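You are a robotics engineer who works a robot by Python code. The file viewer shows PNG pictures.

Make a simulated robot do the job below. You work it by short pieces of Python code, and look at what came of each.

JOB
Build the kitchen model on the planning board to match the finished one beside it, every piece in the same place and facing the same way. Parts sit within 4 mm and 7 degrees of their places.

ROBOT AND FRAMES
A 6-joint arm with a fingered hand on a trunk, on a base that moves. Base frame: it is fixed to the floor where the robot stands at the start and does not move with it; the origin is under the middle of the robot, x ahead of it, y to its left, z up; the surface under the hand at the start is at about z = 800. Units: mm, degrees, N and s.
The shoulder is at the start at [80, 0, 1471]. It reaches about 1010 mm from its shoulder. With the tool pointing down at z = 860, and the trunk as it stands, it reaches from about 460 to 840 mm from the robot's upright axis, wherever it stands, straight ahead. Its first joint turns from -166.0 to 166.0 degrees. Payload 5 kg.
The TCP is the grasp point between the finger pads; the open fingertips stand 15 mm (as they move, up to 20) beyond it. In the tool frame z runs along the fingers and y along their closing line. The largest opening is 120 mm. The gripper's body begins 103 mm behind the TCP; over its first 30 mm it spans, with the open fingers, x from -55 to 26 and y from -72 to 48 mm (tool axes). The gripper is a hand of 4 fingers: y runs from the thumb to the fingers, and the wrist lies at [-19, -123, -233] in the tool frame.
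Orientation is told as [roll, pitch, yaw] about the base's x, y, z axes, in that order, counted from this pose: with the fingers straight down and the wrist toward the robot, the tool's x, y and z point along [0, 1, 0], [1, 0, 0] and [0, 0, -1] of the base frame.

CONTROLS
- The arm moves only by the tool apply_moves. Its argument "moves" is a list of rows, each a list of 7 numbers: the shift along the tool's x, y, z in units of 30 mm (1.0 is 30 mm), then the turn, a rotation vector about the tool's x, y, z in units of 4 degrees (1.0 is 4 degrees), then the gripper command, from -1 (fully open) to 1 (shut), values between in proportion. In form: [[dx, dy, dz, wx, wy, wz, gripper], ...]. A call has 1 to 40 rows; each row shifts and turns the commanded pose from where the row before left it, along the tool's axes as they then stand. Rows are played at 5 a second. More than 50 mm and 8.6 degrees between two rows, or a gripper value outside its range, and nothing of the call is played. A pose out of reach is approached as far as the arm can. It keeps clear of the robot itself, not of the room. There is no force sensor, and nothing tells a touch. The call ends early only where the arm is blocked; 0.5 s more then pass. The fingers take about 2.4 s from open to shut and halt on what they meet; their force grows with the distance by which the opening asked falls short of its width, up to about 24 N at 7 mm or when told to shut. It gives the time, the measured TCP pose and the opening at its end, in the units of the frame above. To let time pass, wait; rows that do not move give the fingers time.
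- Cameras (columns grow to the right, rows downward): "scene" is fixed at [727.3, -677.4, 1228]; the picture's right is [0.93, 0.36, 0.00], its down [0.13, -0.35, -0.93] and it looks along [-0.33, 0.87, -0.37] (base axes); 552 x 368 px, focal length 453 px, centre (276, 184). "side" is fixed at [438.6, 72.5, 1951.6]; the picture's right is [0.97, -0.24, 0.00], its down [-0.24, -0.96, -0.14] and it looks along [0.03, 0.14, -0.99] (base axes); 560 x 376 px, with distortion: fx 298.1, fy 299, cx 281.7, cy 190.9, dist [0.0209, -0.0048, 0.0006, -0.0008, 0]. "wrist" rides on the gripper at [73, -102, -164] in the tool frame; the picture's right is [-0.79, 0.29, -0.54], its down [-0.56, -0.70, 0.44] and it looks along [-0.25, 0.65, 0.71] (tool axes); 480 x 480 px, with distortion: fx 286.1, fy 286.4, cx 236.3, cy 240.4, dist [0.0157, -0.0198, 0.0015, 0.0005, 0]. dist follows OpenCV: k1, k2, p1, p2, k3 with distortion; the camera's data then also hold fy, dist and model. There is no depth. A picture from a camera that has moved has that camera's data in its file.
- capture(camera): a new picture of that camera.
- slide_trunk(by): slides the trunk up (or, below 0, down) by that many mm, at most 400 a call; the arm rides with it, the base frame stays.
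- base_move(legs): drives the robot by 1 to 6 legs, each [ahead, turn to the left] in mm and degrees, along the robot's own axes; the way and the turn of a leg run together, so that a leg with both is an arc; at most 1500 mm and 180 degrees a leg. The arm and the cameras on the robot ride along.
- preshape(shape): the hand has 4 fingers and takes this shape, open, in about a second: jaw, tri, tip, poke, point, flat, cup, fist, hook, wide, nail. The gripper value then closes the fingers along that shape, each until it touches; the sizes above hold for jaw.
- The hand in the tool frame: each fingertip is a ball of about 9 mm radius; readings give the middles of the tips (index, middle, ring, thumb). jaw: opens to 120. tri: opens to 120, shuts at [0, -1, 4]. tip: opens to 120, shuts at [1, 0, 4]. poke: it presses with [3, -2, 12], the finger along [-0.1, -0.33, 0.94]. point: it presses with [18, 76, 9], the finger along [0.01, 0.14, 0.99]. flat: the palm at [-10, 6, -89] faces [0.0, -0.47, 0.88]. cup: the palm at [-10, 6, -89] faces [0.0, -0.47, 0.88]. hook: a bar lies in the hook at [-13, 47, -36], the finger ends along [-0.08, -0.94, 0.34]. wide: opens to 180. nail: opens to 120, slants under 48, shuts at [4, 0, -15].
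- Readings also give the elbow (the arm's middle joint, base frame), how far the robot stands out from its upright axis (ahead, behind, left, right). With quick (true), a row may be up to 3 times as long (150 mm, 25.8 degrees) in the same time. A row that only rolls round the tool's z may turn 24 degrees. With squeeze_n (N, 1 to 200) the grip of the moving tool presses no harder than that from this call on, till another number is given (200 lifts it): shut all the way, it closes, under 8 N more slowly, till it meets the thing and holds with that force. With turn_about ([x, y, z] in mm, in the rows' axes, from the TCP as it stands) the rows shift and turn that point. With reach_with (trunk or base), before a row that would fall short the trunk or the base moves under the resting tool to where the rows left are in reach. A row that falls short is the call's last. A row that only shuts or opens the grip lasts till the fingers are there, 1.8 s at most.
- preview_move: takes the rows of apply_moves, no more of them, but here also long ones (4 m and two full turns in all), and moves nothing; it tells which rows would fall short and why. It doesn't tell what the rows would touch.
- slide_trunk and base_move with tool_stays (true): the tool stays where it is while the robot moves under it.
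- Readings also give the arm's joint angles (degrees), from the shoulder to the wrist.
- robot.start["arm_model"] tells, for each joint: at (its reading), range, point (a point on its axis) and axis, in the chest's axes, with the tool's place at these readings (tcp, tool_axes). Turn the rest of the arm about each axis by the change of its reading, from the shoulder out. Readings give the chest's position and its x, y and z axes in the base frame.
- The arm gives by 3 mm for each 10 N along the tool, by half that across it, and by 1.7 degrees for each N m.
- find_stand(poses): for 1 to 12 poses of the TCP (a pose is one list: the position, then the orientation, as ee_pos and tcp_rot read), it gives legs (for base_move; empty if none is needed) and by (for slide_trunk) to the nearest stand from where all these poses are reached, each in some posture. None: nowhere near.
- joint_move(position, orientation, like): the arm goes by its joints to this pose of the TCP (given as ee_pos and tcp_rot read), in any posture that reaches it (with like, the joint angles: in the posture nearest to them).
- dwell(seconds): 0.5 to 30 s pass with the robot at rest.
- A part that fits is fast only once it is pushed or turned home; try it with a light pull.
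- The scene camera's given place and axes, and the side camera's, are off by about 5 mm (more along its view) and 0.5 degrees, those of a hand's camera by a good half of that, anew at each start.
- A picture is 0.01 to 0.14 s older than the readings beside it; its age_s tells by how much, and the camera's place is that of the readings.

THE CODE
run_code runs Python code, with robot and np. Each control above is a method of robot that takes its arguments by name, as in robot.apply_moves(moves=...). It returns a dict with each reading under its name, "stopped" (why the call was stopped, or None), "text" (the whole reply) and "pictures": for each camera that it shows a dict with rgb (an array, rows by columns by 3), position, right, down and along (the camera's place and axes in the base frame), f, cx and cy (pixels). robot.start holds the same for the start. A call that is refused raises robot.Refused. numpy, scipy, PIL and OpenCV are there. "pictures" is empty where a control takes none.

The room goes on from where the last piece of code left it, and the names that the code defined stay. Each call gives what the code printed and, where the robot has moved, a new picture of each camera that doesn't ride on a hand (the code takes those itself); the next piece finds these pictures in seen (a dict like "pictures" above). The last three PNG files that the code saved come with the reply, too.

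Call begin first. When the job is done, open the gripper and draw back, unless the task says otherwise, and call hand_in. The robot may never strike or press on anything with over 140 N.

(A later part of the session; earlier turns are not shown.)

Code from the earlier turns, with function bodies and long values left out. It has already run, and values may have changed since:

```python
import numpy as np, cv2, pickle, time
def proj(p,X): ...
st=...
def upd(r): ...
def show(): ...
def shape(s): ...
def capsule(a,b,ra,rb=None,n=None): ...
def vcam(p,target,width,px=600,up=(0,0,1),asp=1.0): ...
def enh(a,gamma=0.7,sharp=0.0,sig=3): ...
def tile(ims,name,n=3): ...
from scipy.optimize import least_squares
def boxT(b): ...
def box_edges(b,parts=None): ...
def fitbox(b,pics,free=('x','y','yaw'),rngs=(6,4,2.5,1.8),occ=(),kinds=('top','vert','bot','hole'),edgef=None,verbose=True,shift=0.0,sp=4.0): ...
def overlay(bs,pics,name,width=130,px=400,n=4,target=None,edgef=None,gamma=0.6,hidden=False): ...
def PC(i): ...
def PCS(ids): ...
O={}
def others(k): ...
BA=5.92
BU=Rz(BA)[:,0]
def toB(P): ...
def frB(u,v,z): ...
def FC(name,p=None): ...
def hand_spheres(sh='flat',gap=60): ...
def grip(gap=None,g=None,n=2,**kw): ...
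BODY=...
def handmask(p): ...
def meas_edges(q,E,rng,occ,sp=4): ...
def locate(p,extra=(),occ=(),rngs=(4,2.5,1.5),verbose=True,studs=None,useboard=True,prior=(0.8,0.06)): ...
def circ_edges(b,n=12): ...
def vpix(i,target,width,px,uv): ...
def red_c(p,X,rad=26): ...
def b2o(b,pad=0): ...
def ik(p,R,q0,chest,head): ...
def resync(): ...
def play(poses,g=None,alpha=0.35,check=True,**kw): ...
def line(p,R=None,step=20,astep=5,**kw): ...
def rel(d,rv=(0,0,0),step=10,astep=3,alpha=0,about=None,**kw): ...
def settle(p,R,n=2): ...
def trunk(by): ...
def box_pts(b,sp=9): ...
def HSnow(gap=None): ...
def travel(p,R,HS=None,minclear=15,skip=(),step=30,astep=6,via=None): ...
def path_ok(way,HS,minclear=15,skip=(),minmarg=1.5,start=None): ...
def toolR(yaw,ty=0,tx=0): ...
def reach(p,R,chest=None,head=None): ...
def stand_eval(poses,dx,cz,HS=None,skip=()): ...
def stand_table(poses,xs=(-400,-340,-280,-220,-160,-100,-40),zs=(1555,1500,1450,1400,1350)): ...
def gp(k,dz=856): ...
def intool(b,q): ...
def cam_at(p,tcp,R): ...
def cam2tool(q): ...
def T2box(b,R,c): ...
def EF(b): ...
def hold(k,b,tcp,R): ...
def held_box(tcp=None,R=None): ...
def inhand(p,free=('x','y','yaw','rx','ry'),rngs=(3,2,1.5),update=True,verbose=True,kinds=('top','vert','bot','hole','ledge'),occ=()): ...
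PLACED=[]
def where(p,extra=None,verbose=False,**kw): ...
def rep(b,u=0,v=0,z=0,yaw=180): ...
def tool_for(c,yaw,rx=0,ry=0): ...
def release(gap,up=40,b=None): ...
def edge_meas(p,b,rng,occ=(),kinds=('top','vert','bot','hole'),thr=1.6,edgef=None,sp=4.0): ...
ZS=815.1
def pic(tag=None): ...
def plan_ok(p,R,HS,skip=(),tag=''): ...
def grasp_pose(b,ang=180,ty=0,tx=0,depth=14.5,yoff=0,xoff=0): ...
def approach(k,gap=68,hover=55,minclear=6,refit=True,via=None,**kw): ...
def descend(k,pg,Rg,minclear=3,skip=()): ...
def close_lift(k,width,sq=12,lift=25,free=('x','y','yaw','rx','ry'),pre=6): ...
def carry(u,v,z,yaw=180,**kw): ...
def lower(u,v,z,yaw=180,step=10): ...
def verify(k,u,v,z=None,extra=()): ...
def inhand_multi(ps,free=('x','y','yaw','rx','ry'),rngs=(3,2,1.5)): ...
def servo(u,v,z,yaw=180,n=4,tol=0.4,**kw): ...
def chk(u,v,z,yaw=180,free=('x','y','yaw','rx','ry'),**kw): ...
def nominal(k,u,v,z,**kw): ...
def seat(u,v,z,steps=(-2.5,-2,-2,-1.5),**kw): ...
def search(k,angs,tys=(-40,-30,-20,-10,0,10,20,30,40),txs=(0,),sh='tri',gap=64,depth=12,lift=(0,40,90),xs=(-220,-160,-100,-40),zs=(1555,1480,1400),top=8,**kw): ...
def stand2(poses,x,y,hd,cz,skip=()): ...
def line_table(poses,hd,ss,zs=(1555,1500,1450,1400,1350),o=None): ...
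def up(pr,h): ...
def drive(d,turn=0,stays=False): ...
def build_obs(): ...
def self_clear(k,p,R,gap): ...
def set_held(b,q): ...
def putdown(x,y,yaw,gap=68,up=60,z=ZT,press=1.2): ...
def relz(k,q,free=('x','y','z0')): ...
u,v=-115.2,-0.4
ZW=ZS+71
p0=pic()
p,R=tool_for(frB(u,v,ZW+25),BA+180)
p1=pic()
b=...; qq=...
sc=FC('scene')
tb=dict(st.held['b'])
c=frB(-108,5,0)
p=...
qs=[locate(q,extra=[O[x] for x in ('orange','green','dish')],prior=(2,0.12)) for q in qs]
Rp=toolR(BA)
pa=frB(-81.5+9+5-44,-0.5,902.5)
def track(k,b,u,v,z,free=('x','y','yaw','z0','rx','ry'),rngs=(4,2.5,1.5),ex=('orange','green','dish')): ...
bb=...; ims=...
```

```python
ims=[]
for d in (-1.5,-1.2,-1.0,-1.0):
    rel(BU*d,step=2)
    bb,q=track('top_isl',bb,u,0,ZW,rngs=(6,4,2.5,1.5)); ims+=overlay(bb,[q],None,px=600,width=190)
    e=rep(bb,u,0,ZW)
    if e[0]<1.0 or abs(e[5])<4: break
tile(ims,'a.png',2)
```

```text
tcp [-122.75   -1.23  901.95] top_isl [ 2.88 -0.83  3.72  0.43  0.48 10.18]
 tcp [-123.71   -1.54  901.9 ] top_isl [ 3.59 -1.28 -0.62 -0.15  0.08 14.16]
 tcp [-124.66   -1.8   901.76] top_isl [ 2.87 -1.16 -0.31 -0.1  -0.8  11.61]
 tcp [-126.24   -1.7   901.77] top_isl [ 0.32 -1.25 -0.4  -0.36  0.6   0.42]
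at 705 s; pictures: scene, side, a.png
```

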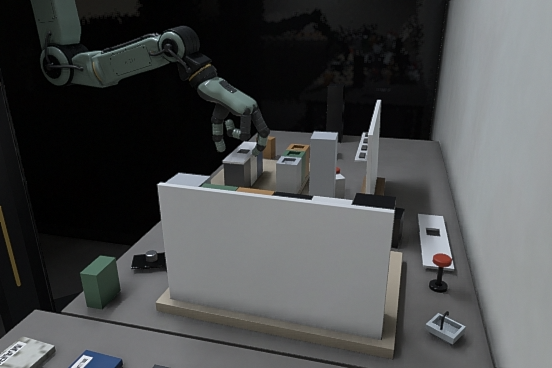

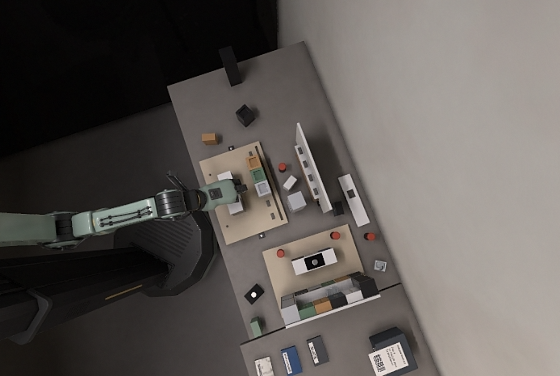

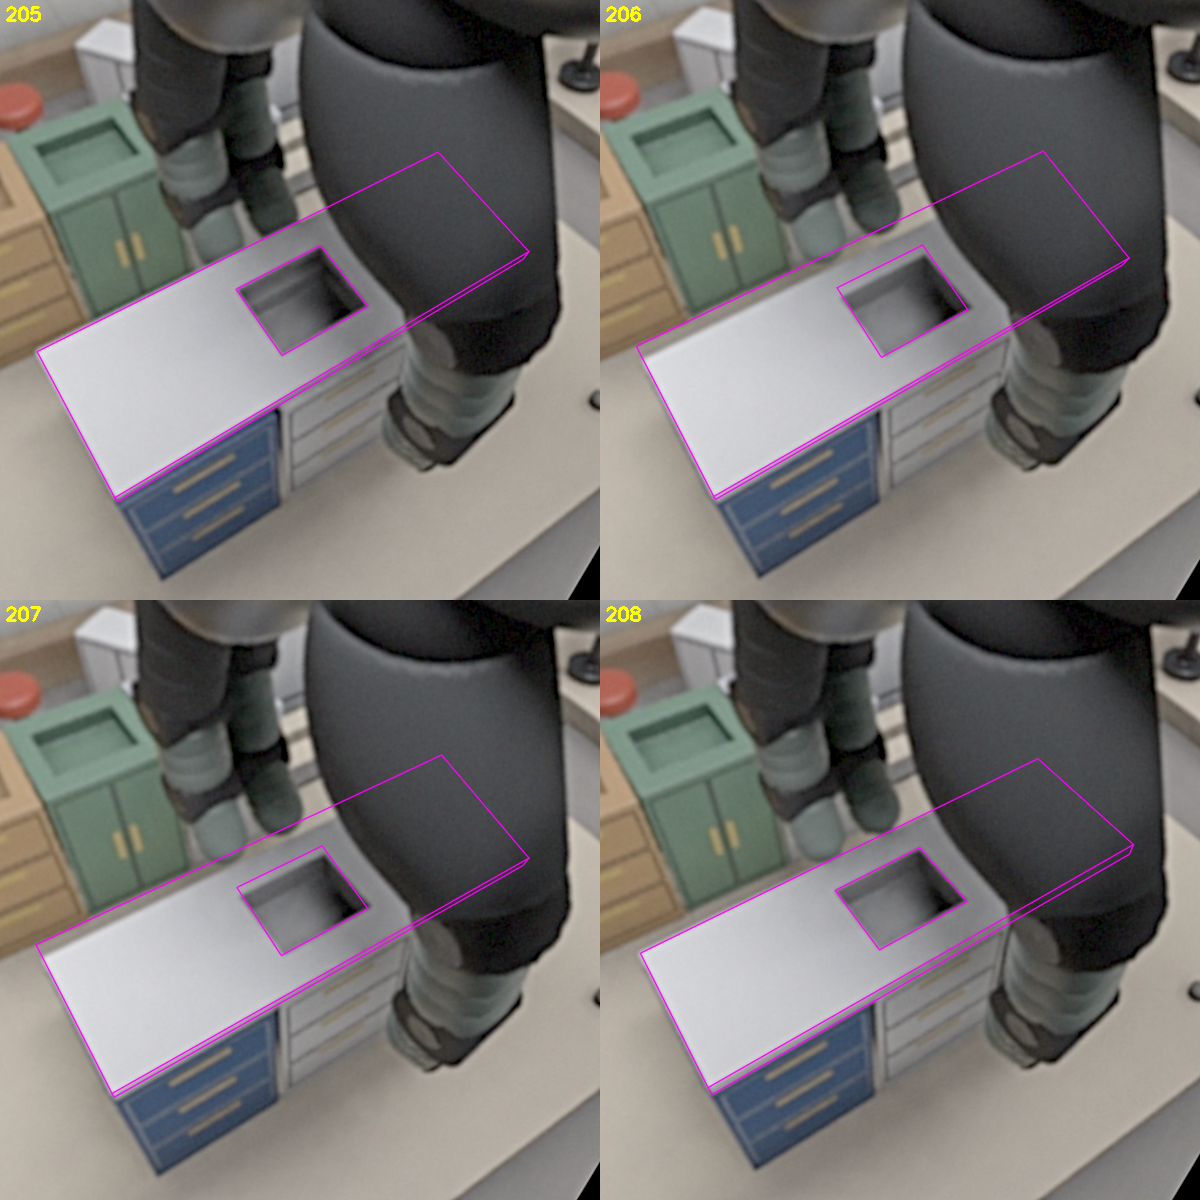

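```python
rel(BU*2); rel([0,0,45],alpha=0.3); qs=[pic()]
for p,r in ((frB(-110,-50,960),toolR(6)),(frB(-190,-30,925),toolR(6,0,-22))):
    try: travel(p,r); qs.append(pic())
    except Exception as e: print(e)
O['top_isl']=dict(bb,rx=0,ry=0)
qs=[locate(q,extra=[O[x] for x in ('orange','green','dish')],prior=(2,0.12)) for q in qs]
bb=fitbox(O['top_isl'],qs,('x','y','yaw','z0','rx','ry'),(3,2,1.5),kinds=('top','hole')); print(rep(bb,u,0,ZW))
O['top_isl']=dict(bb,rx=0,ry=0); build_obs()
for kk in ('blue','white','dark'): print(kk,rep(fitbox(O[kk],qs,('x','y','yaw'),(2.5,1.5),others(kk),verbose=False),-115.2,0,ZS))
overlay([bb],qs,'b.png',px=600,width=220,n=3)
travel([400,-60,1060],toolR(10,0,0)); shape('nail'); ims=[]
for gp_ in (54,48,30):
    grip(gp_,n=3); upd(robot.dwell(seconds=0.5)); sc=FC('scene'); v_=vcam(sc,st.p+[0,0,20],150,600); a=np.ascontiguousarray(enh(v_['rgb'],0.5))
    for t in (st.r['fingertips'][0],st.r['fingertips'][3]):
        c=proj(v_,st.p+st.R@np.array(t)); cv2.circle(a,(int(c[0]),int(c[1])),36,(255,0,255),1)
    ims.append(a)
tile(ims,'a.png',3)
```

```text
no path [((38.7, 'top_isl'), 1), ((50.8, 'top_isl'), -1), ((61.5, 'top_isl'), 0), ((61.3, 'top_isl'), -1), ((62.3, 'top_isl'), 1), ((62.9, 'top_isl'), 1), ((62.5, 'top_isl'), 0), ((62.8, 'top_isl'), 0), ((41.8, 'top_isl'), 1)]
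locate n 417 e [-1.   -1.65  0.71  0.11  0.07  0.02] mad 0.18
locate n 515 e [ 0.69 -0.7   0.28  0.    0.16  0.04] mad 0.16
{'x': 293.41, 'y': 256.25, 'yaw': 186.04, 'z0': 885.99, 'rx': -0.46, 'ry': 0.33} n 218 views 2 mad 0.17
[ 0.03 -0.95 -0.11  0.12 -0.46  0.33]
blue [-0.62 50.75  0.   -0.78  0.    0.  ]
white [-0.48 -1.07  0.   -0.21  0.    0.  ]
dark [ -0.29 -50.77   0.     0.25   0.     0.  ]
at 719 s; pictures: scene, side, b.png, a.png
```

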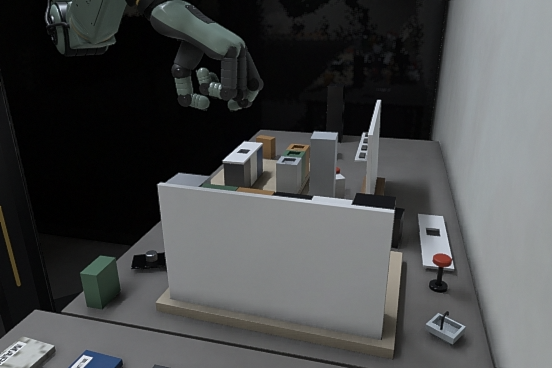

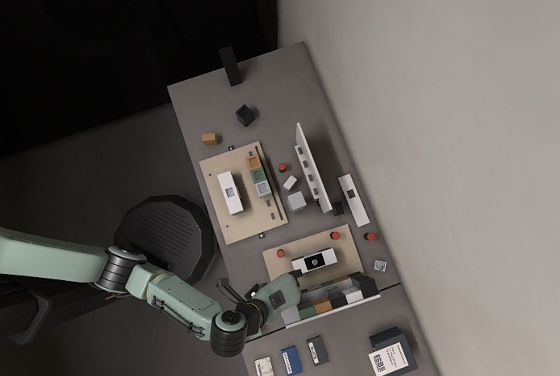

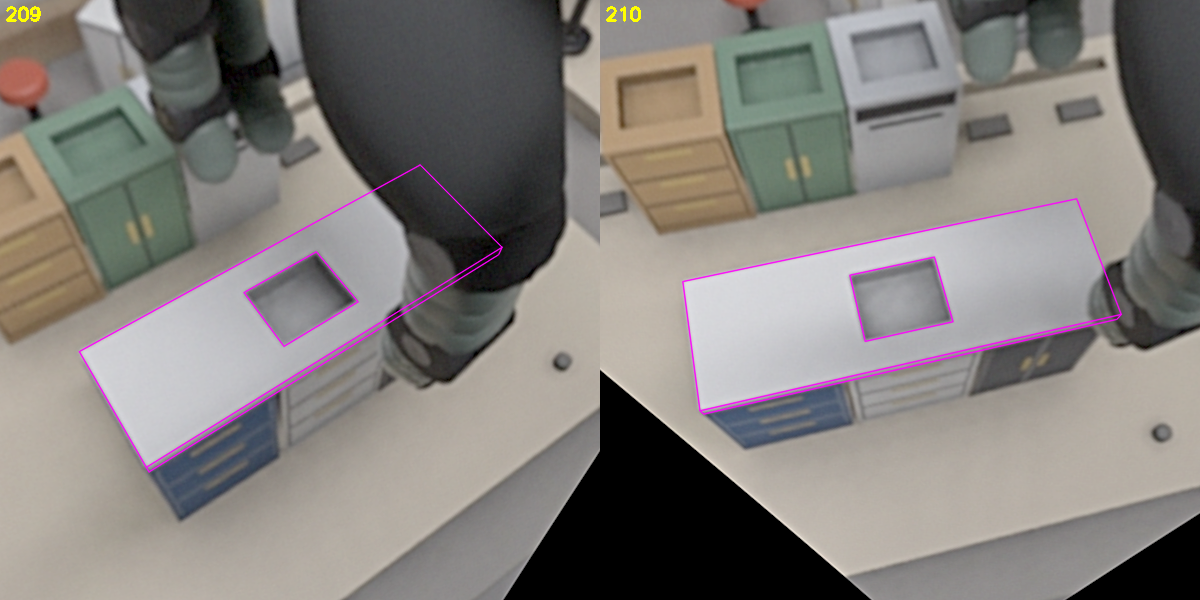

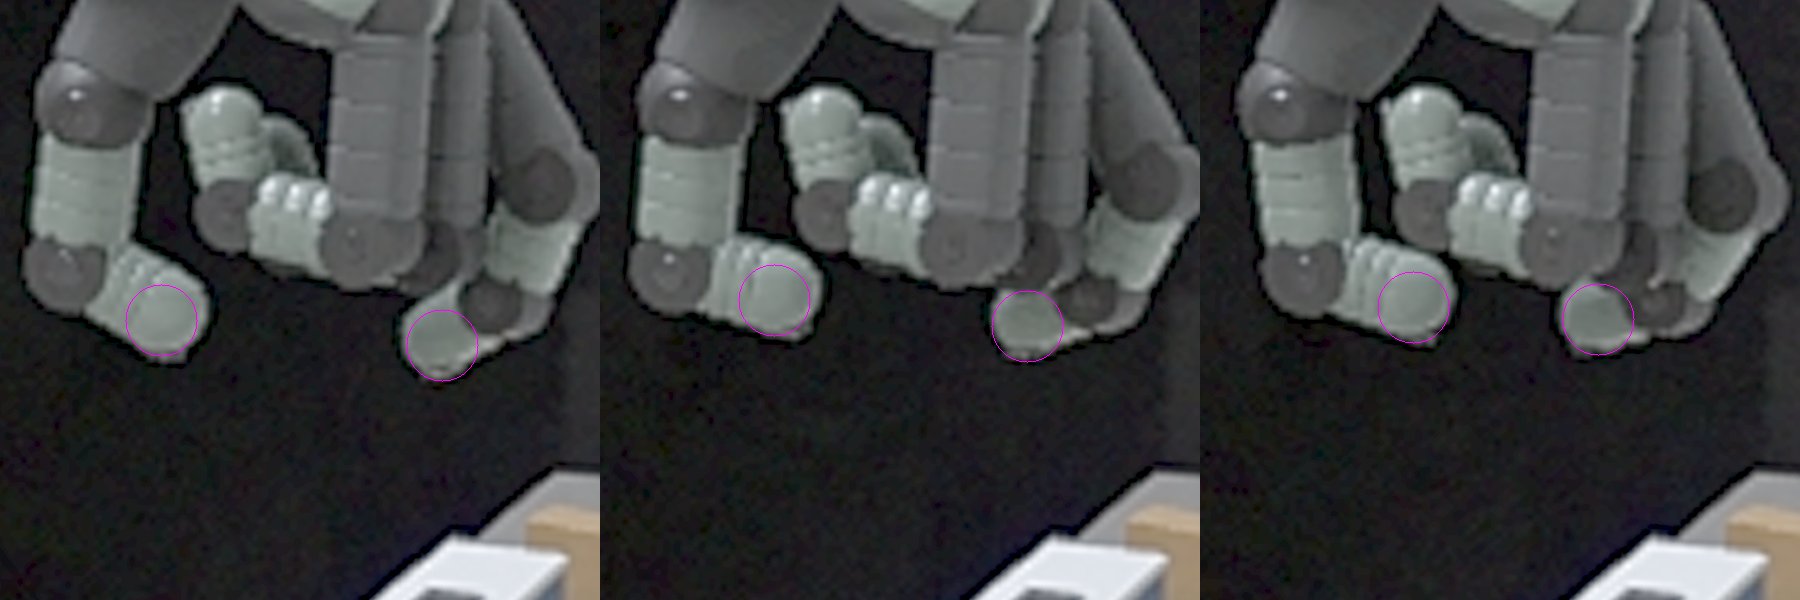

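```python
_hs=hand_spheres
def hand_spheres(sh='flat',gap=60):
    H=_hs(sh,gap)
    if sh=='nail':
        y=gap/2+9; z=np.interp(gap,[48,70],[-15.5,3.5])
        H=np.array([list(s) for s in H[:len(BODY)]]+capsule([9,25,-100],[3,y*0.4+50,-55],16,13)+capsule([3,y*0.4+50,-55],[3,y+18,z-6],13,11)+capsule([3,y+18,z-6],[3,y,z],11,9.5)
          +sum([capsule([x0,25,-100],[x0,35,-38],16,13)+capsule([x0,35,-38],[x0,0,-40],13,11)+capsule([x0,0,-40],[x0,-6,-60],11,10) for x0 in(-13,-35)],[])
          +capsule([0,-40,-115],[2,-y-24,-68],24,15)+capsule([2,-y-24,-68],[2,-y-26,z-9],15,12)+capsule([2,-y-26,z-9],[2,-y,z],12,10.5))
    return H
PLACED.append('top_isl')
b=O['hob']; Rg=toolR(b['yaw']-180); pg=np.array([b['x'],b['y'],804.5])-Rg@np.array([3.3,0,0])
plan_ok(pg,Rg,hand_spheres('nail',30),('hob','pot','table'))
travel(pg+[0,0,70],Rg); qs=[pic()]
travel(pg+[-20,45,45],toolR(b['yaw']-180,0,-15)); qs.append(pic())
travel(pg+[0,0,35],Rg); qs.append(pic())
bb=fitbox(b,qs,('x','y','yaw','z0'),(3,2,1.5),kinds=('top',),sp=2.5)
def pot_edges(b): return circ_edges(dict(b,h=0),16)
pot=fitbox(dict(x=bb['x'],y=bb['y'],z0=821.7,r=10),qs+PCS([19,20,21,22,24]),('x','y','z0','r'),(2.5,1.5),edgef=pot_edges,sp=2,shift=0.6)
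tile(overlay(bb,qs,None,px=500,width=110)+overlay(dict(pot,h=0),qs,None,px=500,width=60,edgef=pot_edges),'a.png')
```

```text
clear 19.2 w_green marg 29.3
{'x': 287.83, 'y': -115.55, 'yaw': 121.2, 'z0': 809.17} n 197 views 3 mad 0.25
{'x': 287.23, 'y': -117.08, 'z0': 822.27, 'r': 9.07} n 118 views 6 mad 0.16
at 726 s; pictures: scene, side, a.png
```

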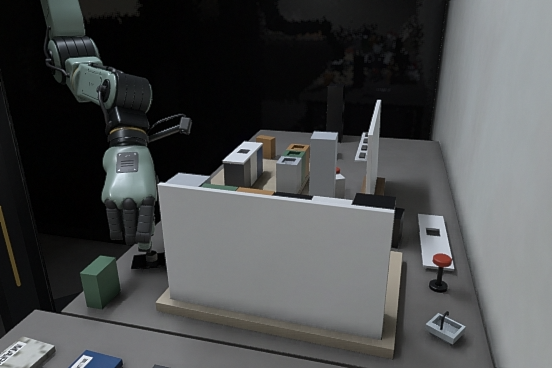

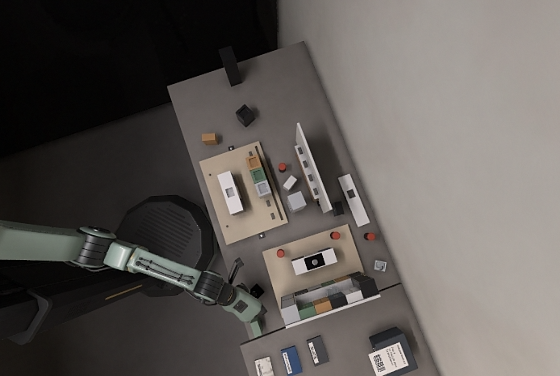

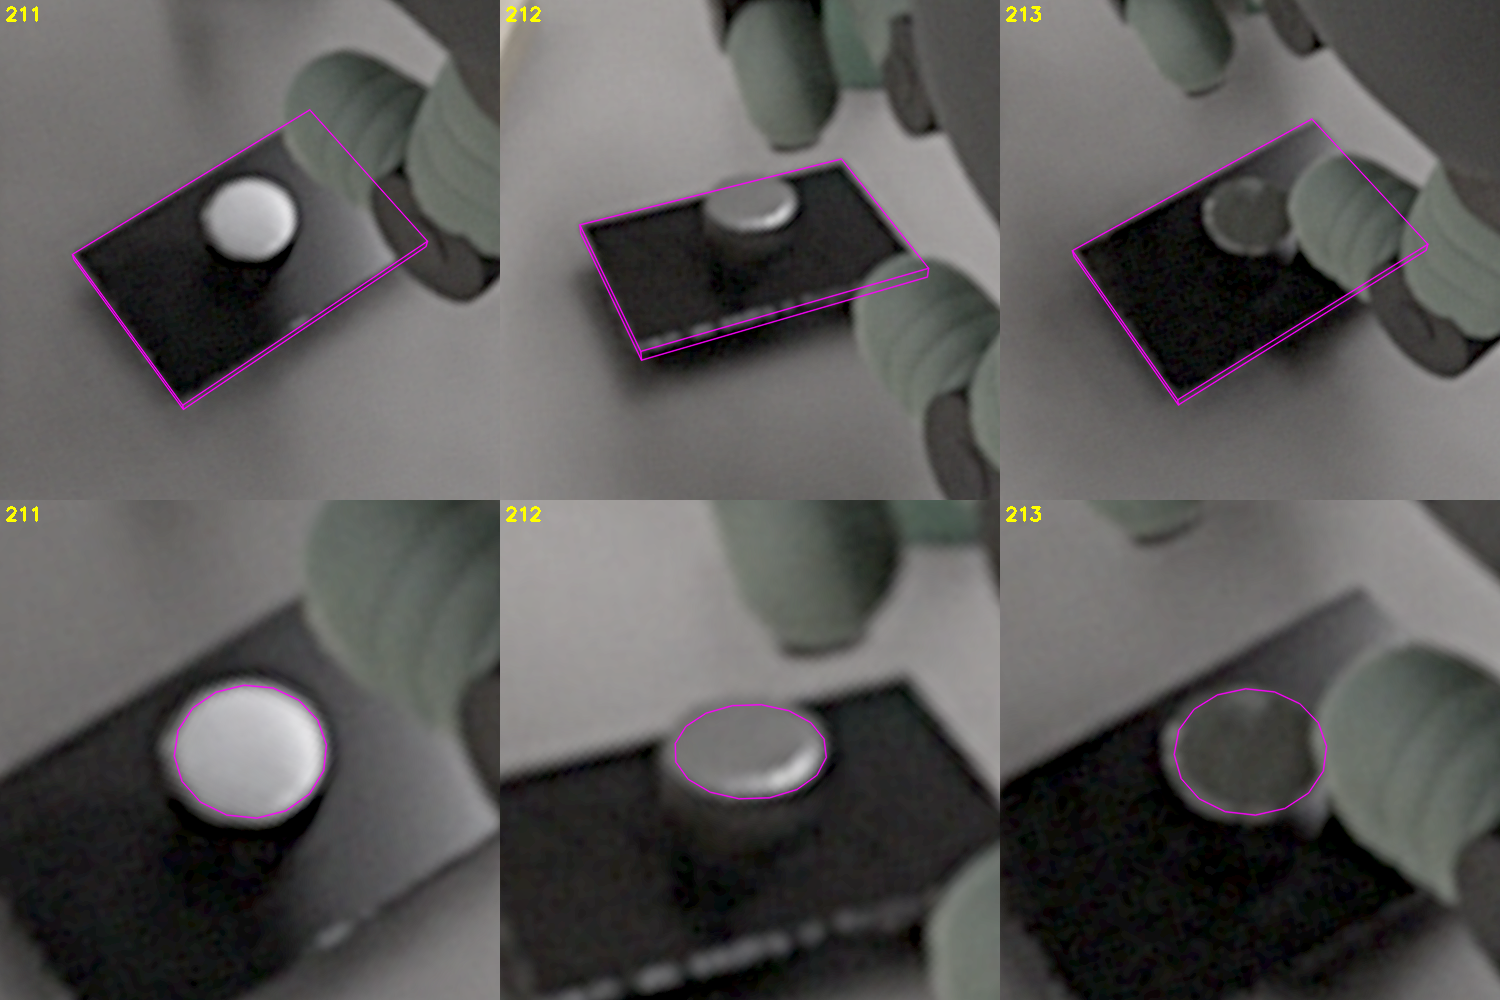

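```python
O['hob']=dict(bb,x=287.5,y=-116.3,z0=808.3,h=2.7,d=42.6,w=65.2); build_obs(); k='hob'
Rg=toolR(O[k]['yaw']-180); pg=np.array([287.5,-116.3,810.0])-Rg@np.array([3.3,0,0])
descend('hob',pg,Rg,skip=('pot',))
def potz(q):
    pp=fitbox(pot,[q],('x','y'),(2.5,1.5),edgef=pot_edges,sp=2,verbose=False); return np.round(q['R'].T@(np.array([pp['x'],pp['y'],pp['z0']])-q['tcp']),2)
ims=[]
for i in range(6):
    q=pic(); z,bq=relz(k,q,('x','y','z0')); print(round(st.cp[2],1),round(q['tcp'][2],1),z,potz(q),[st.r['fingertips'][j] for j in (0,3)]); ims+=overlay(O[k],[q],None,px=500,width=100)
    if i<5: rel([0,0,-1.2])
tile(ims,'a.png')
```

```text
809.8 809.1 [ 5.22 -2.61 -4.96] [  3.57   0.77 -13.2 ] [[3.9, 24.4, -15.8], [3.2, -24.3, -15.8]]
808.6 808.4 [ 5.09 -3.32 -5.98] [  3.58  -0.18 -13.87] [[3.9, 24.4, -15.8], [3.2, -24.3, -15.8]]
807.4 807.3 [ 4.98 -2.37 -7.11] [  3.21   0.84 -15.01] [[3.9, 24.4, -15.8], [3.2, -24.3, -15.8]]
806.2 806.9 [ 5.05 -2.78 -8.6 ] [  2.83   0.9  -15.4 ] [[3.9, 24.4, -15.8], [3.2, -24.3, -15.8]]
805.0 806.2 [  5.1   -3.19 -10.16] [  3.73   0.78 -16.04] [[3.9, 24.4, -15.8], [3.2, -24.3, -15.8]]
803.8 805.8 [ 4.54 -2.31 -8.94] [  3.71   1.17 -16.51] [[3.9, 24.4, -15.8], [3.2, -24.3, -15.8]]
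at 734 s; pictures: scene, side, a.png
```

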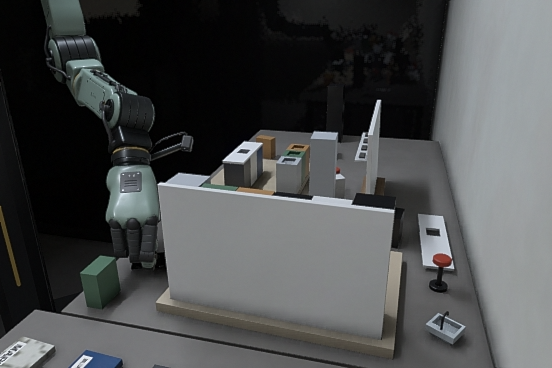

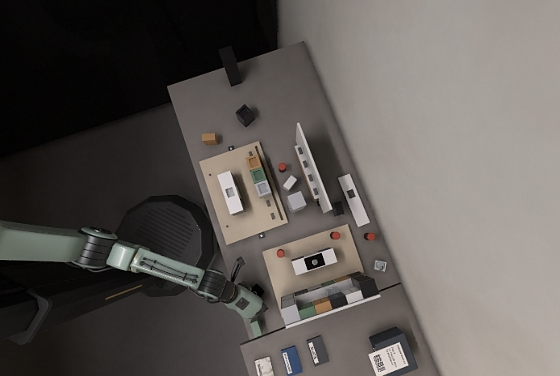

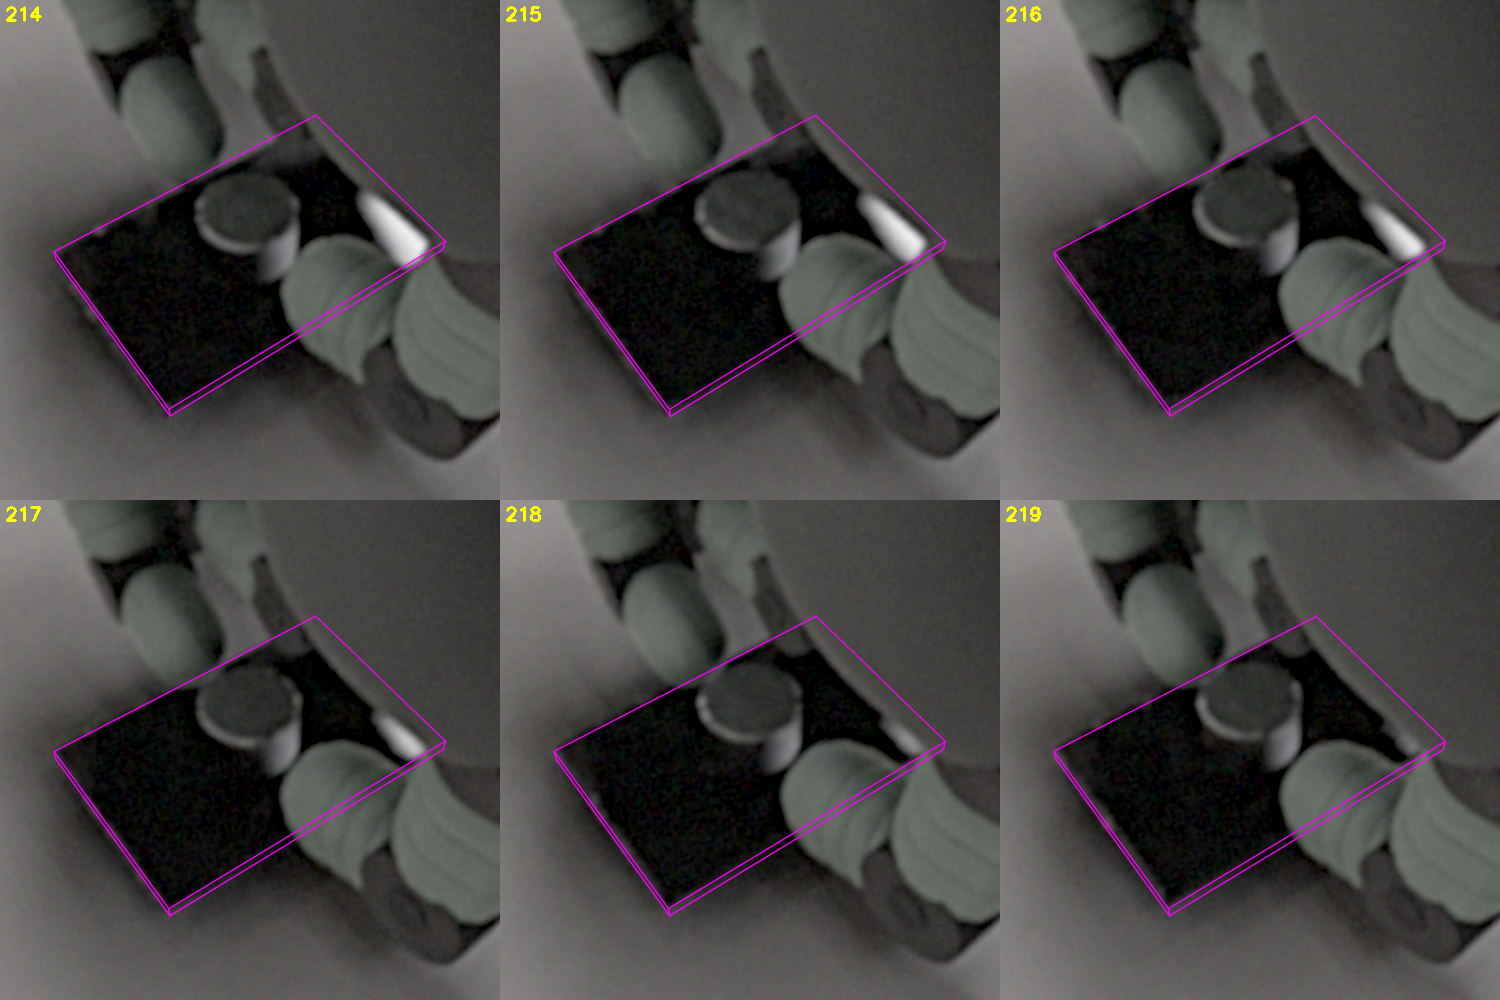

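```python
rel([0,0,1.0]); grip(g=1,n=2,squeeze_n=5); q=pic(); print(st.r['finger_gap'],[st.r['fingertips'][j] for j in (0,3)],potz(q))
O['hob'].update(z0=809.0)
hold('hob',O['hob'],q['tcp'],q['R']); inhand(q,('x','y','yaw'),(4,2.5,1.5),kinds=('top',))
ims=overlay(held_box(q['tcp'],q['R']),[q],None,px=500,width=100)
rel([0,0,8],step=2); QH=[]
def toolview(q,c=(3,0,-10),width=100,px=500):
    qq=cam_at(q,np.zeros(3),toolR(0)); return vcam(qq,toolR(0)@np.array(c,float),width,px)['rgb']
for i in range(4):
    q2=pic(); QH.append(q2); print(st.r['t'],st.r['finger_gap'],[st.r['fingertips'][j] for j in (0,3)]); b,qq=inhand(q2,('x','y','yaw'),(3,2,1.5),kinds=('top',),update=False)
    ims+=overlay(held_box(q2['tcp'],q2['R']),[q2],None,px=500,width=100,gamma=0.45)
    if i<3: upd(robot.dwell(seconds=5))
tile(ims,'a.png')
```

```text
15.1 [[5.6, 14.9, -14.8], [2.6, -19.1, -16.9]] [  4.16  -0.77 -17.17]
inhand d [ 0.1  -0.56  0.   -2.2   0.    0.  ]
737.7 14.8 [[5.6, 14.9, -14.8], [2.6, -19.1, -16.9]]
inhand d [ 0.14 -0.14  0.   -0.09  0.    0.  ]
743.2 14.8 [[5.6, 14.9, -14.8], [2.6, -19.1, -16.9]]
inhand d [ 0.14 -0.16  0.   -0.09  0.    0.  ]
748.8 13.8 [[4.6, 14.1, -15.3], [2.7, -20.3, -15.7]]
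inhand d [ 0.35 -0.66  0.   -0.44  0.    0.  ]
754.3 13.6 [[4.6, 15.0, -14.6], [3.1, -19.4, -16.5]]
inhand d [-0.15 -0.06  0.   -0.42  0.    0.  ]
at 754 s; pictures: scene, side, a.png
```

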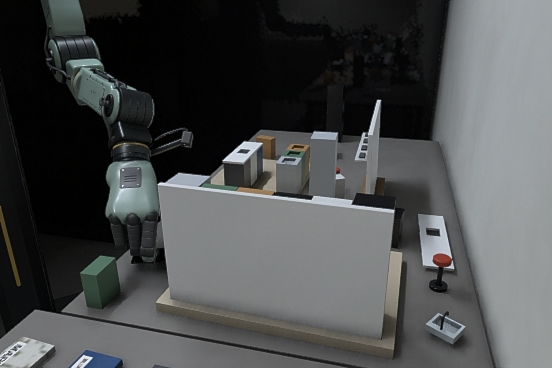

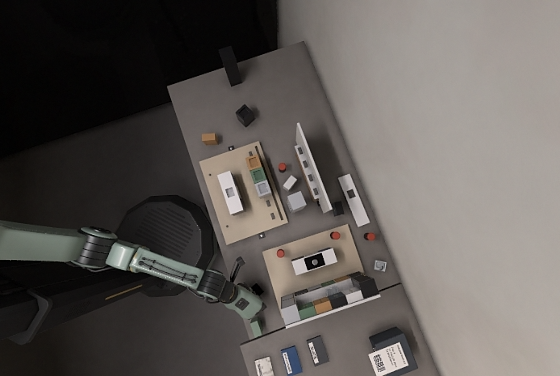

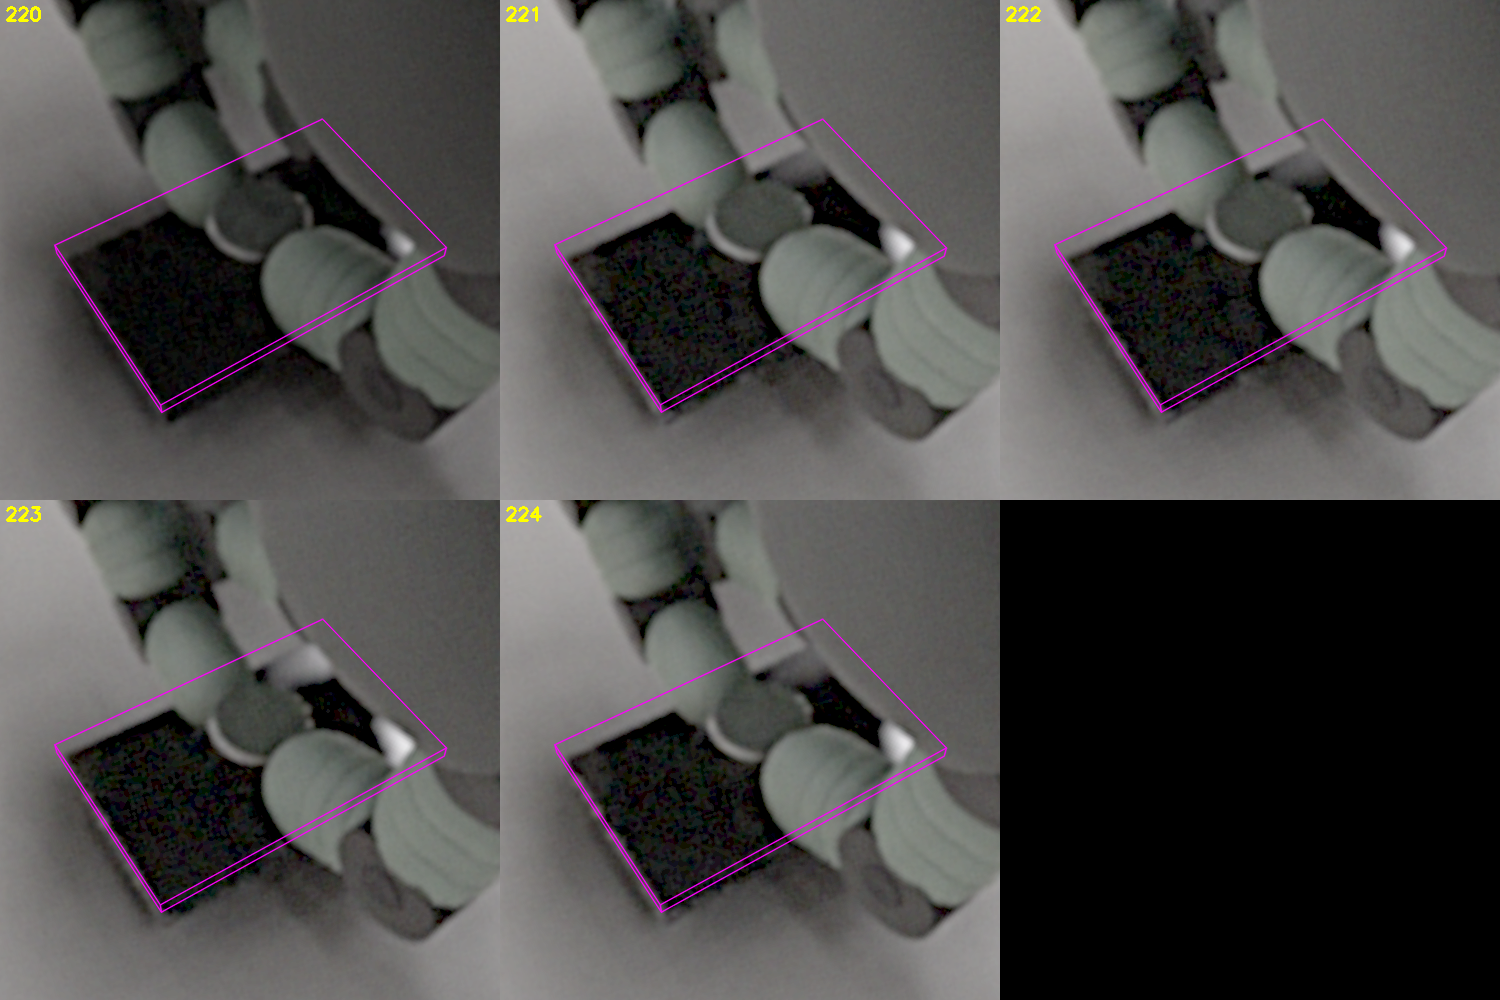

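```python
inhand(QH[-1],('x','y','yaw'),(6,4,2.5,1.5),kinds=('top',))
def add_plug(d,w,h):
    hb=held_box(); P=box_pts(dict(hb,d=d,w=w,h=h,z0=hb['z0']-h)); st.held['pts']=np.vstack([st.held['pts'],(P-st.cp)@st.cR])
add_plug(24,30,9.3)
ti=O['top_isl']; uh,vh=rep(ti)[:2]; ZH=ti['z0']+5; print(uh,vh,ZH)
p,R=tool_for(frB(uh,vh,ZH+20),BA+180)
rel([0,0,25],step=10,alpha=0.3)
travel(p,R,via=[([290,20,880],toolR(-35)),(p+[0,-120,8],toolR(-10))],step=25,astep=4,minclear=8); p1=pic(); print(st.r['finger_gap'],st.r['t'])
b,qq=inhand(p1,('x','y','yaw'),(5,3,2,1.5),kinds=('top',))
b2,qq=inhand(p1,('x','y','yaw','rx','ry'),(3,2,1.5),kinds=('top',),update=False)
sc=FC('scene')
tile(overlay([b,ti],[qq,sc],None,px=800,width=130,gamma=0.5),'a.png')
```

```text
inhand d [-2.2   3.66  0.   -0.75  0.    0.  ]
-115.17 -0.95 890.9928698579448
13.6 760.0
inhand d [-0.5   0.55  0.   -0.04  0.    0.  ]
inhand d [-0.1   0.08  0.    0.21 -0.64  1.24]
at 760 s; pictures: scene, side, a.png
```

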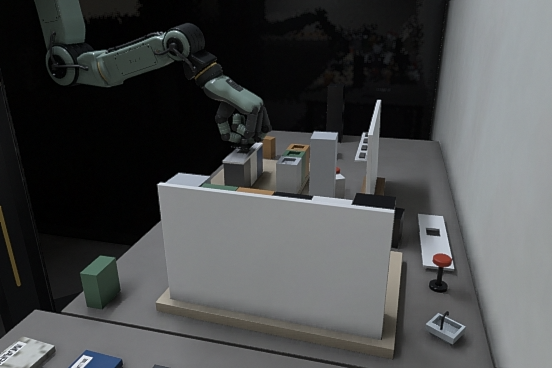

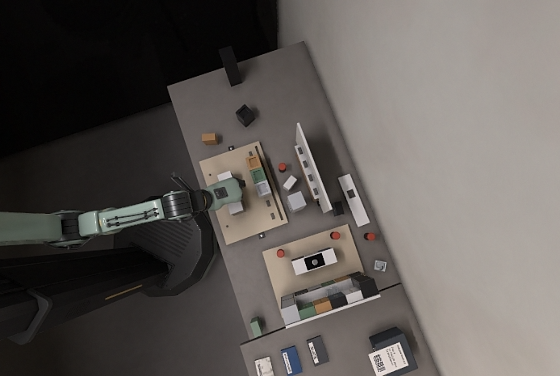

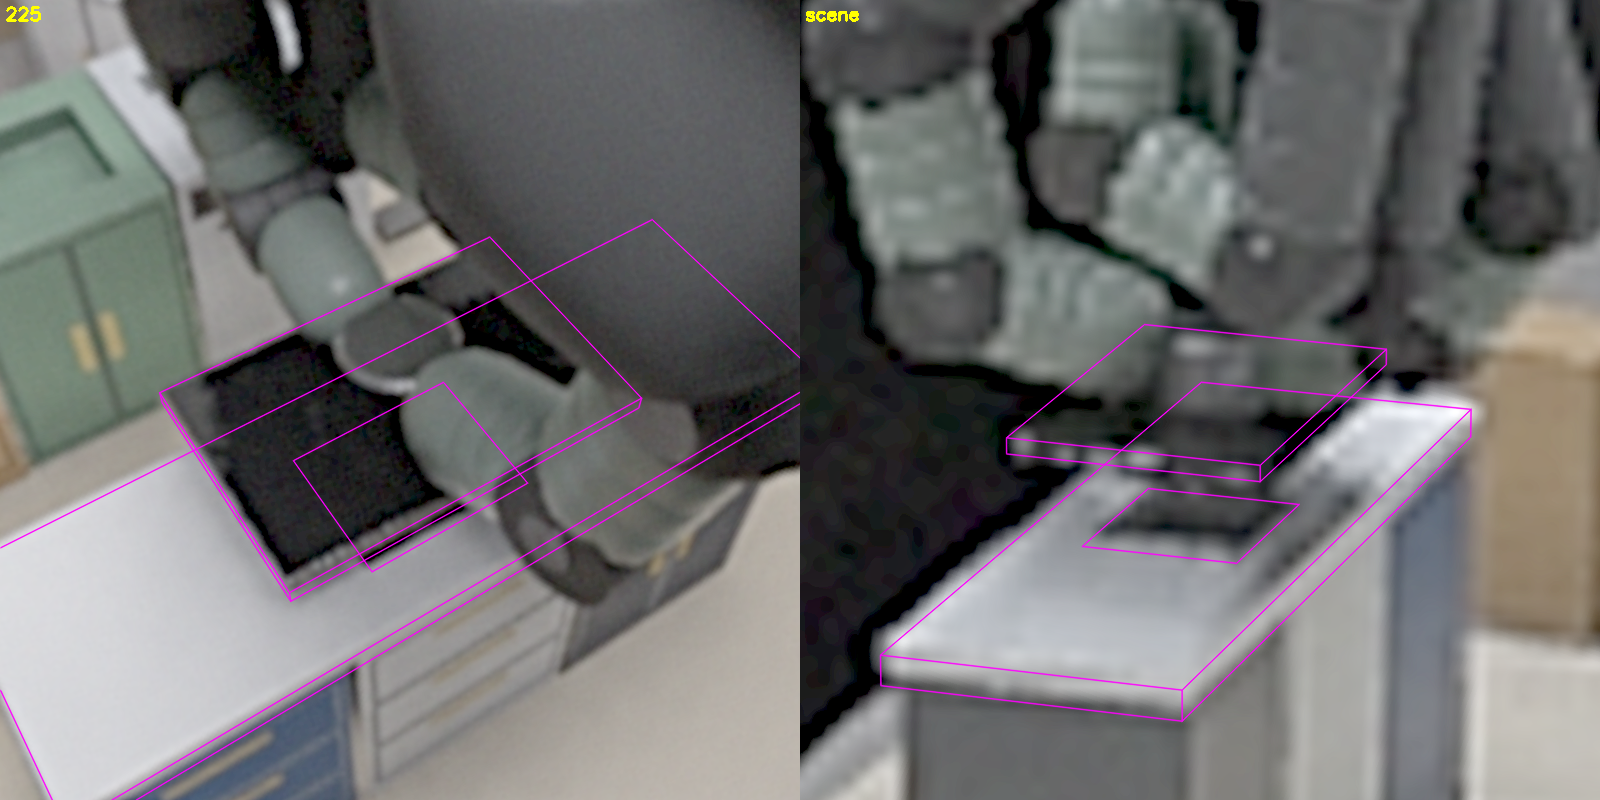

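```python
def inhand_sil(p,free=('x','y','yaw'),rngs=(3,2,1.5),update=True):
    q=cam_at(p,p['tcp'],p['R']); b0=held_box(p['tcp'],p['R']); c=q['position']
    idx=[i for i,e in enumerate(box_edges(b0)) if (e[2]@(c-e[0])>0)!=(e[3]@(c-e[0])>0) or e[4]=='hole']
    ef=lambda b:[e[:4]+('top',) for i,e in enumerate(box_edges(b)) if i in idx]
    b=fitbox(b0,[q],free,rngs,verbose=False,sp=2,edgef=ef)
    Rb,cc=boxT(b); print(' sil d',np.round([b['x']-b0['x'],b['y']-b0['y'],b['z0']-b0['z0'],(b['yaw']-b0['yaw']+180)%360-180,b['rx']-b0['rx'],b['ry']-b0['ry']],2),'ct',p['R'].T@(cc-p['tcp']))
    if update: st.held['Rt']=p['R'].T@Rb; st.held['ct']=p['R'].T@(cc-p['tcp'])
    return b,q
b,qq=inhand_sil(p1)
pp=fitbox(dict(x=b['x'],y=b['y'],z0=b['z0']+13.3,r=9.6),[qq],('x','y'),(2.5,1.5),edgef=pot_edges,sp=2); print(pp['x']-b['x'],pp['y']-b['y'])
lower(uh,vh,ZH+12); 
p2=pic(); inhand_sil(p2)
b,q=servo(uh,vh,ZH+11.5,n=2,tol=0.5)
overlay([b,ti],[q],'a.png',px=800,width=130,gamma=0.5)
```

```text
sil d [-0.96 -0.63  0.    0.12  0.    0.  ] ct [ 4.73 -5.77 -3.91]
{'x': 295.03, 'y': 256.13} n 11 views 1 mad 0.33
1.7670080417710778 -0.8133118101139871
 sil d [1.08 0.23 0.   0.08 0.   0.  ] ct [ 4.79 -4.67 -3.91]
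 servo [ 0.48 -0.14 -0.47  0.04  0.08 -0.08]
at 762 s; pictures: scene, side, a.png
```

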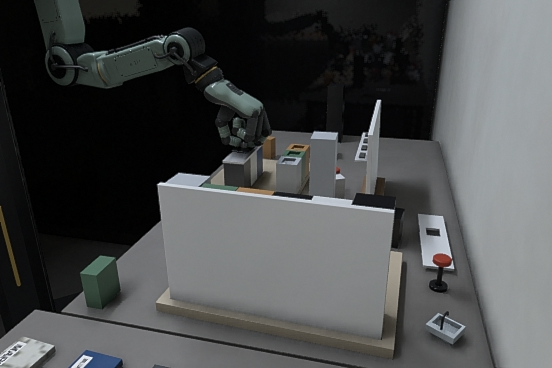

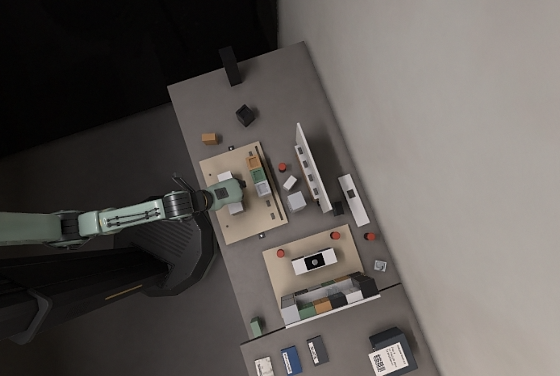

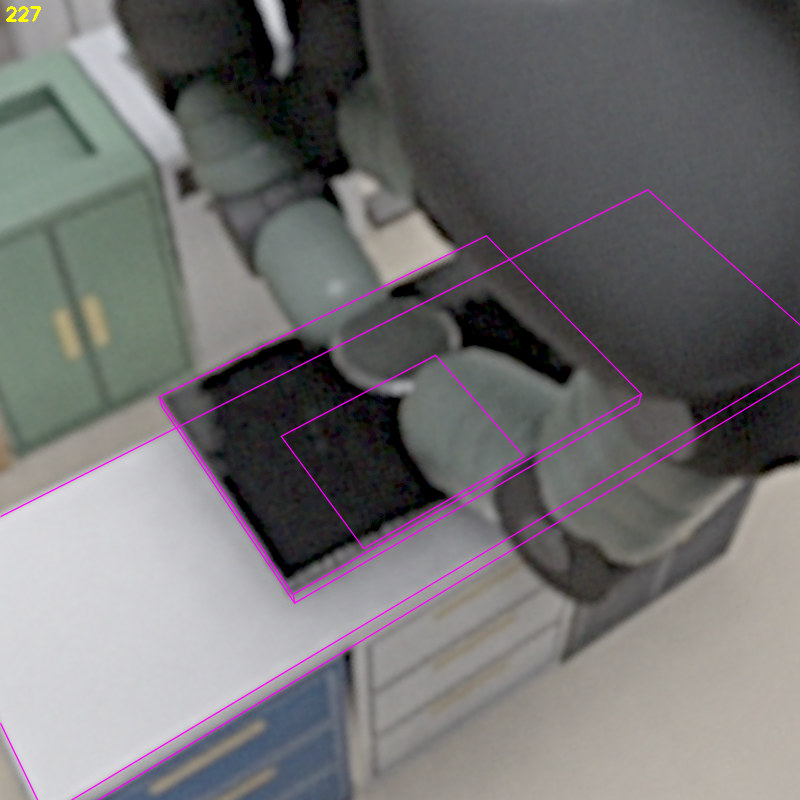

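```python
def hob_edges_for(b0,c):
    idx=[i for i,e in enumerate(box_edges(b0)) if (e[2]@(c-e[0])>0)!=(e[3]@(c-e[0])>0)]
    def ef(b):
        E=[e[:4]+('top',) for i,e in enumerate(box_edges(b)) if i in idx]; R,cc=boxT(b)
        for A,B,n1,n2,kk in circ_edges(dict(x=0,y=0,z0=b['ph'],h=0,r=b['pr']),14): E.append((cc+R@A,cc+R@B,R@n1,R@n2,'top'))
        return E
    return ef
# calibrate the shape on the table views
hb=dict(O0['hob']) if 'O0' in globals() else dict(x=287.3,y=-116.8,yaw=121,d=42.6,w=65.2,h=2.7,z0=808.5,rx=0,ry=0)
hb.update(ph=13.5,pr=9.6); vs=PCS([19,20,21,22,24,211,212])
for rng in (2.5,1.5):
    D=[]
    for p in vs:
        ef=hob_edges_for(hb,p['position']); M=edge_meas(p,hb,rng,edgef=ef,sp=2,occ=[O['dark']] ); D.append((p,ef,M))
    keys=['x','y','yaw','d','w','h','z0','ph','pr']
    def f2(x):
        bb=dict(hb,**dict(zip(keys,x))); o=[]
        for n,(p,ef,M) in enumerate(D):
            E=ef(bb); P=np.array([E[k][0]+(E[k][1]-E[k][0])*t for k,t,_,_,_ in M])+x[9+3*n:12+3*n]
            o.append(((proj(p,P)-np.array([m[2] for m in M]))*np.array([m[3] for m in M])).sum(1))
        return np.r_[np.concatenate(o),x[9:]*1.5]
    s=least_squares(f2,np.r_[[hb[k] for k in keys],np.zeros(3*len(D))],loss='soft_l1',f_scale=0.3); hb.update(zip(keys,s.x))
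print({k:round(hb[k],2) for k in keys})
for p in (p1,p2,PC(-1)):
    q=cam_at(p,p['tcp'],p['R']); b0=dict(held_box(p['tcp'],p['R']),**{k:hb[k] for k in ('d','w','h','ph','pr')}); ef=hob_edges_for(b0,q['position'])
    b=fitbox(b0,[q],('x','y','z0','yaw','rx','ry'),(3,2,1.5),edgef=ef,sp=2); Rb,cc=boxT(b); print(p['R'].T@(cc-p['tcp']))
overlay(b,[q],'a.png',px=900,width=100,gamma=0.45,edgef=ef)
```

```text
{'x': np.float64(287.44), 'y': np.float64(-117.18), 'yaw': np.float64(120.56), 'd': np.float64(43.23), 'w': np.float64(65.63), 'h': np.float64(1.54), 'z0': np.float64(807.97), 'ph': np.float64(14.44), 'pr': np.float64(8.97)}
{'x': 292.26, 'y': 257.28, 'z0': 913.55, 'yaw': 186.19, 'rx': -1.43, 'ry': 2.34} n 63 views 1 mad 0.1
[ 5.23 -6.71 -6.74]
{'x': 296.17, 'y': 256.3, 'z0': 901.49, 'yaw': 185.4, 'rx': 0.82, 'ry': -0.97} n 64 views 1 mad 0.16
[ 4.37 -3.45 -3.68]
{'x': 296.56, 'y': 256.23, 'z0': 900.87, 'yaw': 185.52, 'rx': 0.64, 'ry': -0.69} n 63 views 1 mad 0.12
[ 4.25 -3.08 -3.06]
at 762 s; pictures: a.png
```

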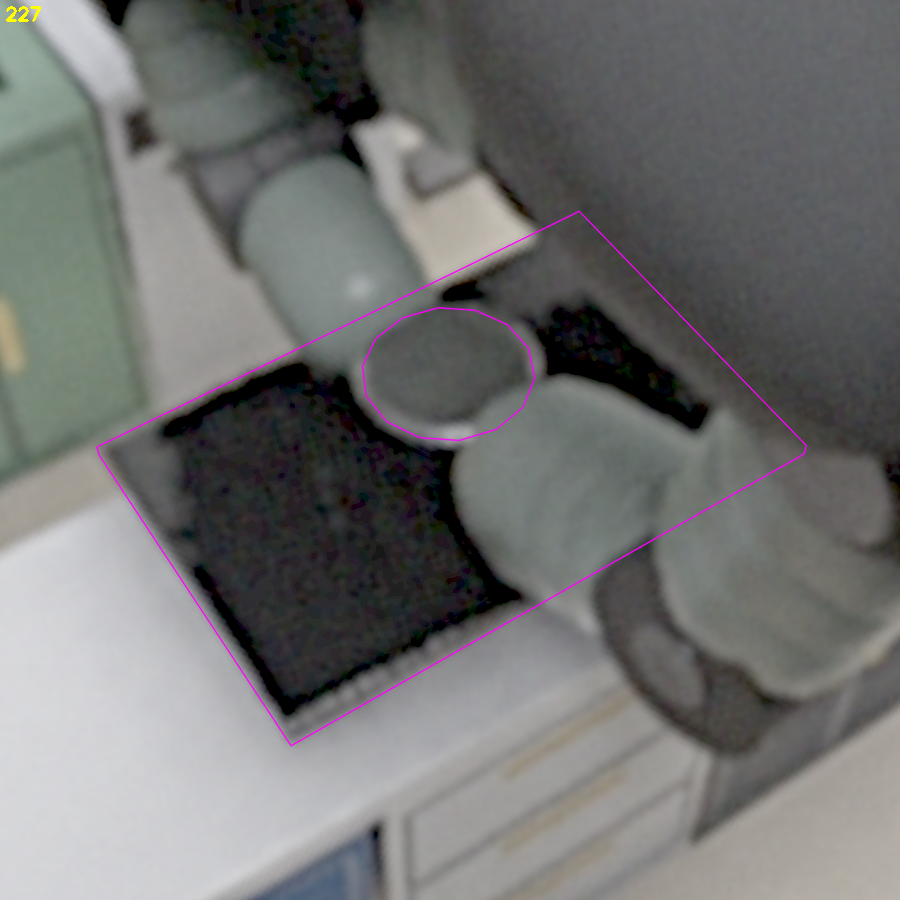

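```python
st.held['ct']=np.array([4.35,-3.5,-3.2]); st.held['b'].update(d=43.2,w=65.6,h=1.8)
b,q=servo(uh,vh,ZH+11,n=2,tol=0.5); ims=[]
for dz in (-2.5,-2.5,-3,-3):
    rel([0,0,dz],step=1.5); p=pic('chk'); b,q=where(p); print(rep(b,uh,vh,ZH),st.r['finger_gap']); inhand_sil(p,update=False)
    ims+=overlay([b,ti],[q],None,px=600,width=110,gamma=0.5)
tile(ims,'a.png',2)
```

```text
servo [ 1.73 -0.54 -0.64  0.04  0.06 -0.09]
 servo [ 0.06 -0.02  0.7   0.04  0.07 -0.1 ]
[-0.31 -0.24  8.75  0.04  0.09 -0.08] 13.8
 sil d [ 0.33  0.53  0.   -0.98  0.    0.  ] ct [ 4.82 -3.09 -3.2 ]
[-0.15 -0.84  7.66  0.02  0.13  0.11] 14.1
 sil d [ 0.48  0.55  0.   -0.35  0.    0.  ] ct [ 4.82 -2.94 -3.2 ]
[-0.26 -0.82  3.28 -0.03  0.16  0.06] 14.0
 sil d [ 0.21  0.74  0.   -1.43  0.    0.  ] ct [ 5.05 -3.18 -3.2 ]
[-0.44  0.03  1.54 -0.02  0.15  0.05] 14.0
 sil d [ 0.43  0.57  0.   -1.06  0.    0.  ] ct [ 4.85 -2.99 -3.2 ]
at 768 s; pictures: scene, side, a.png
```

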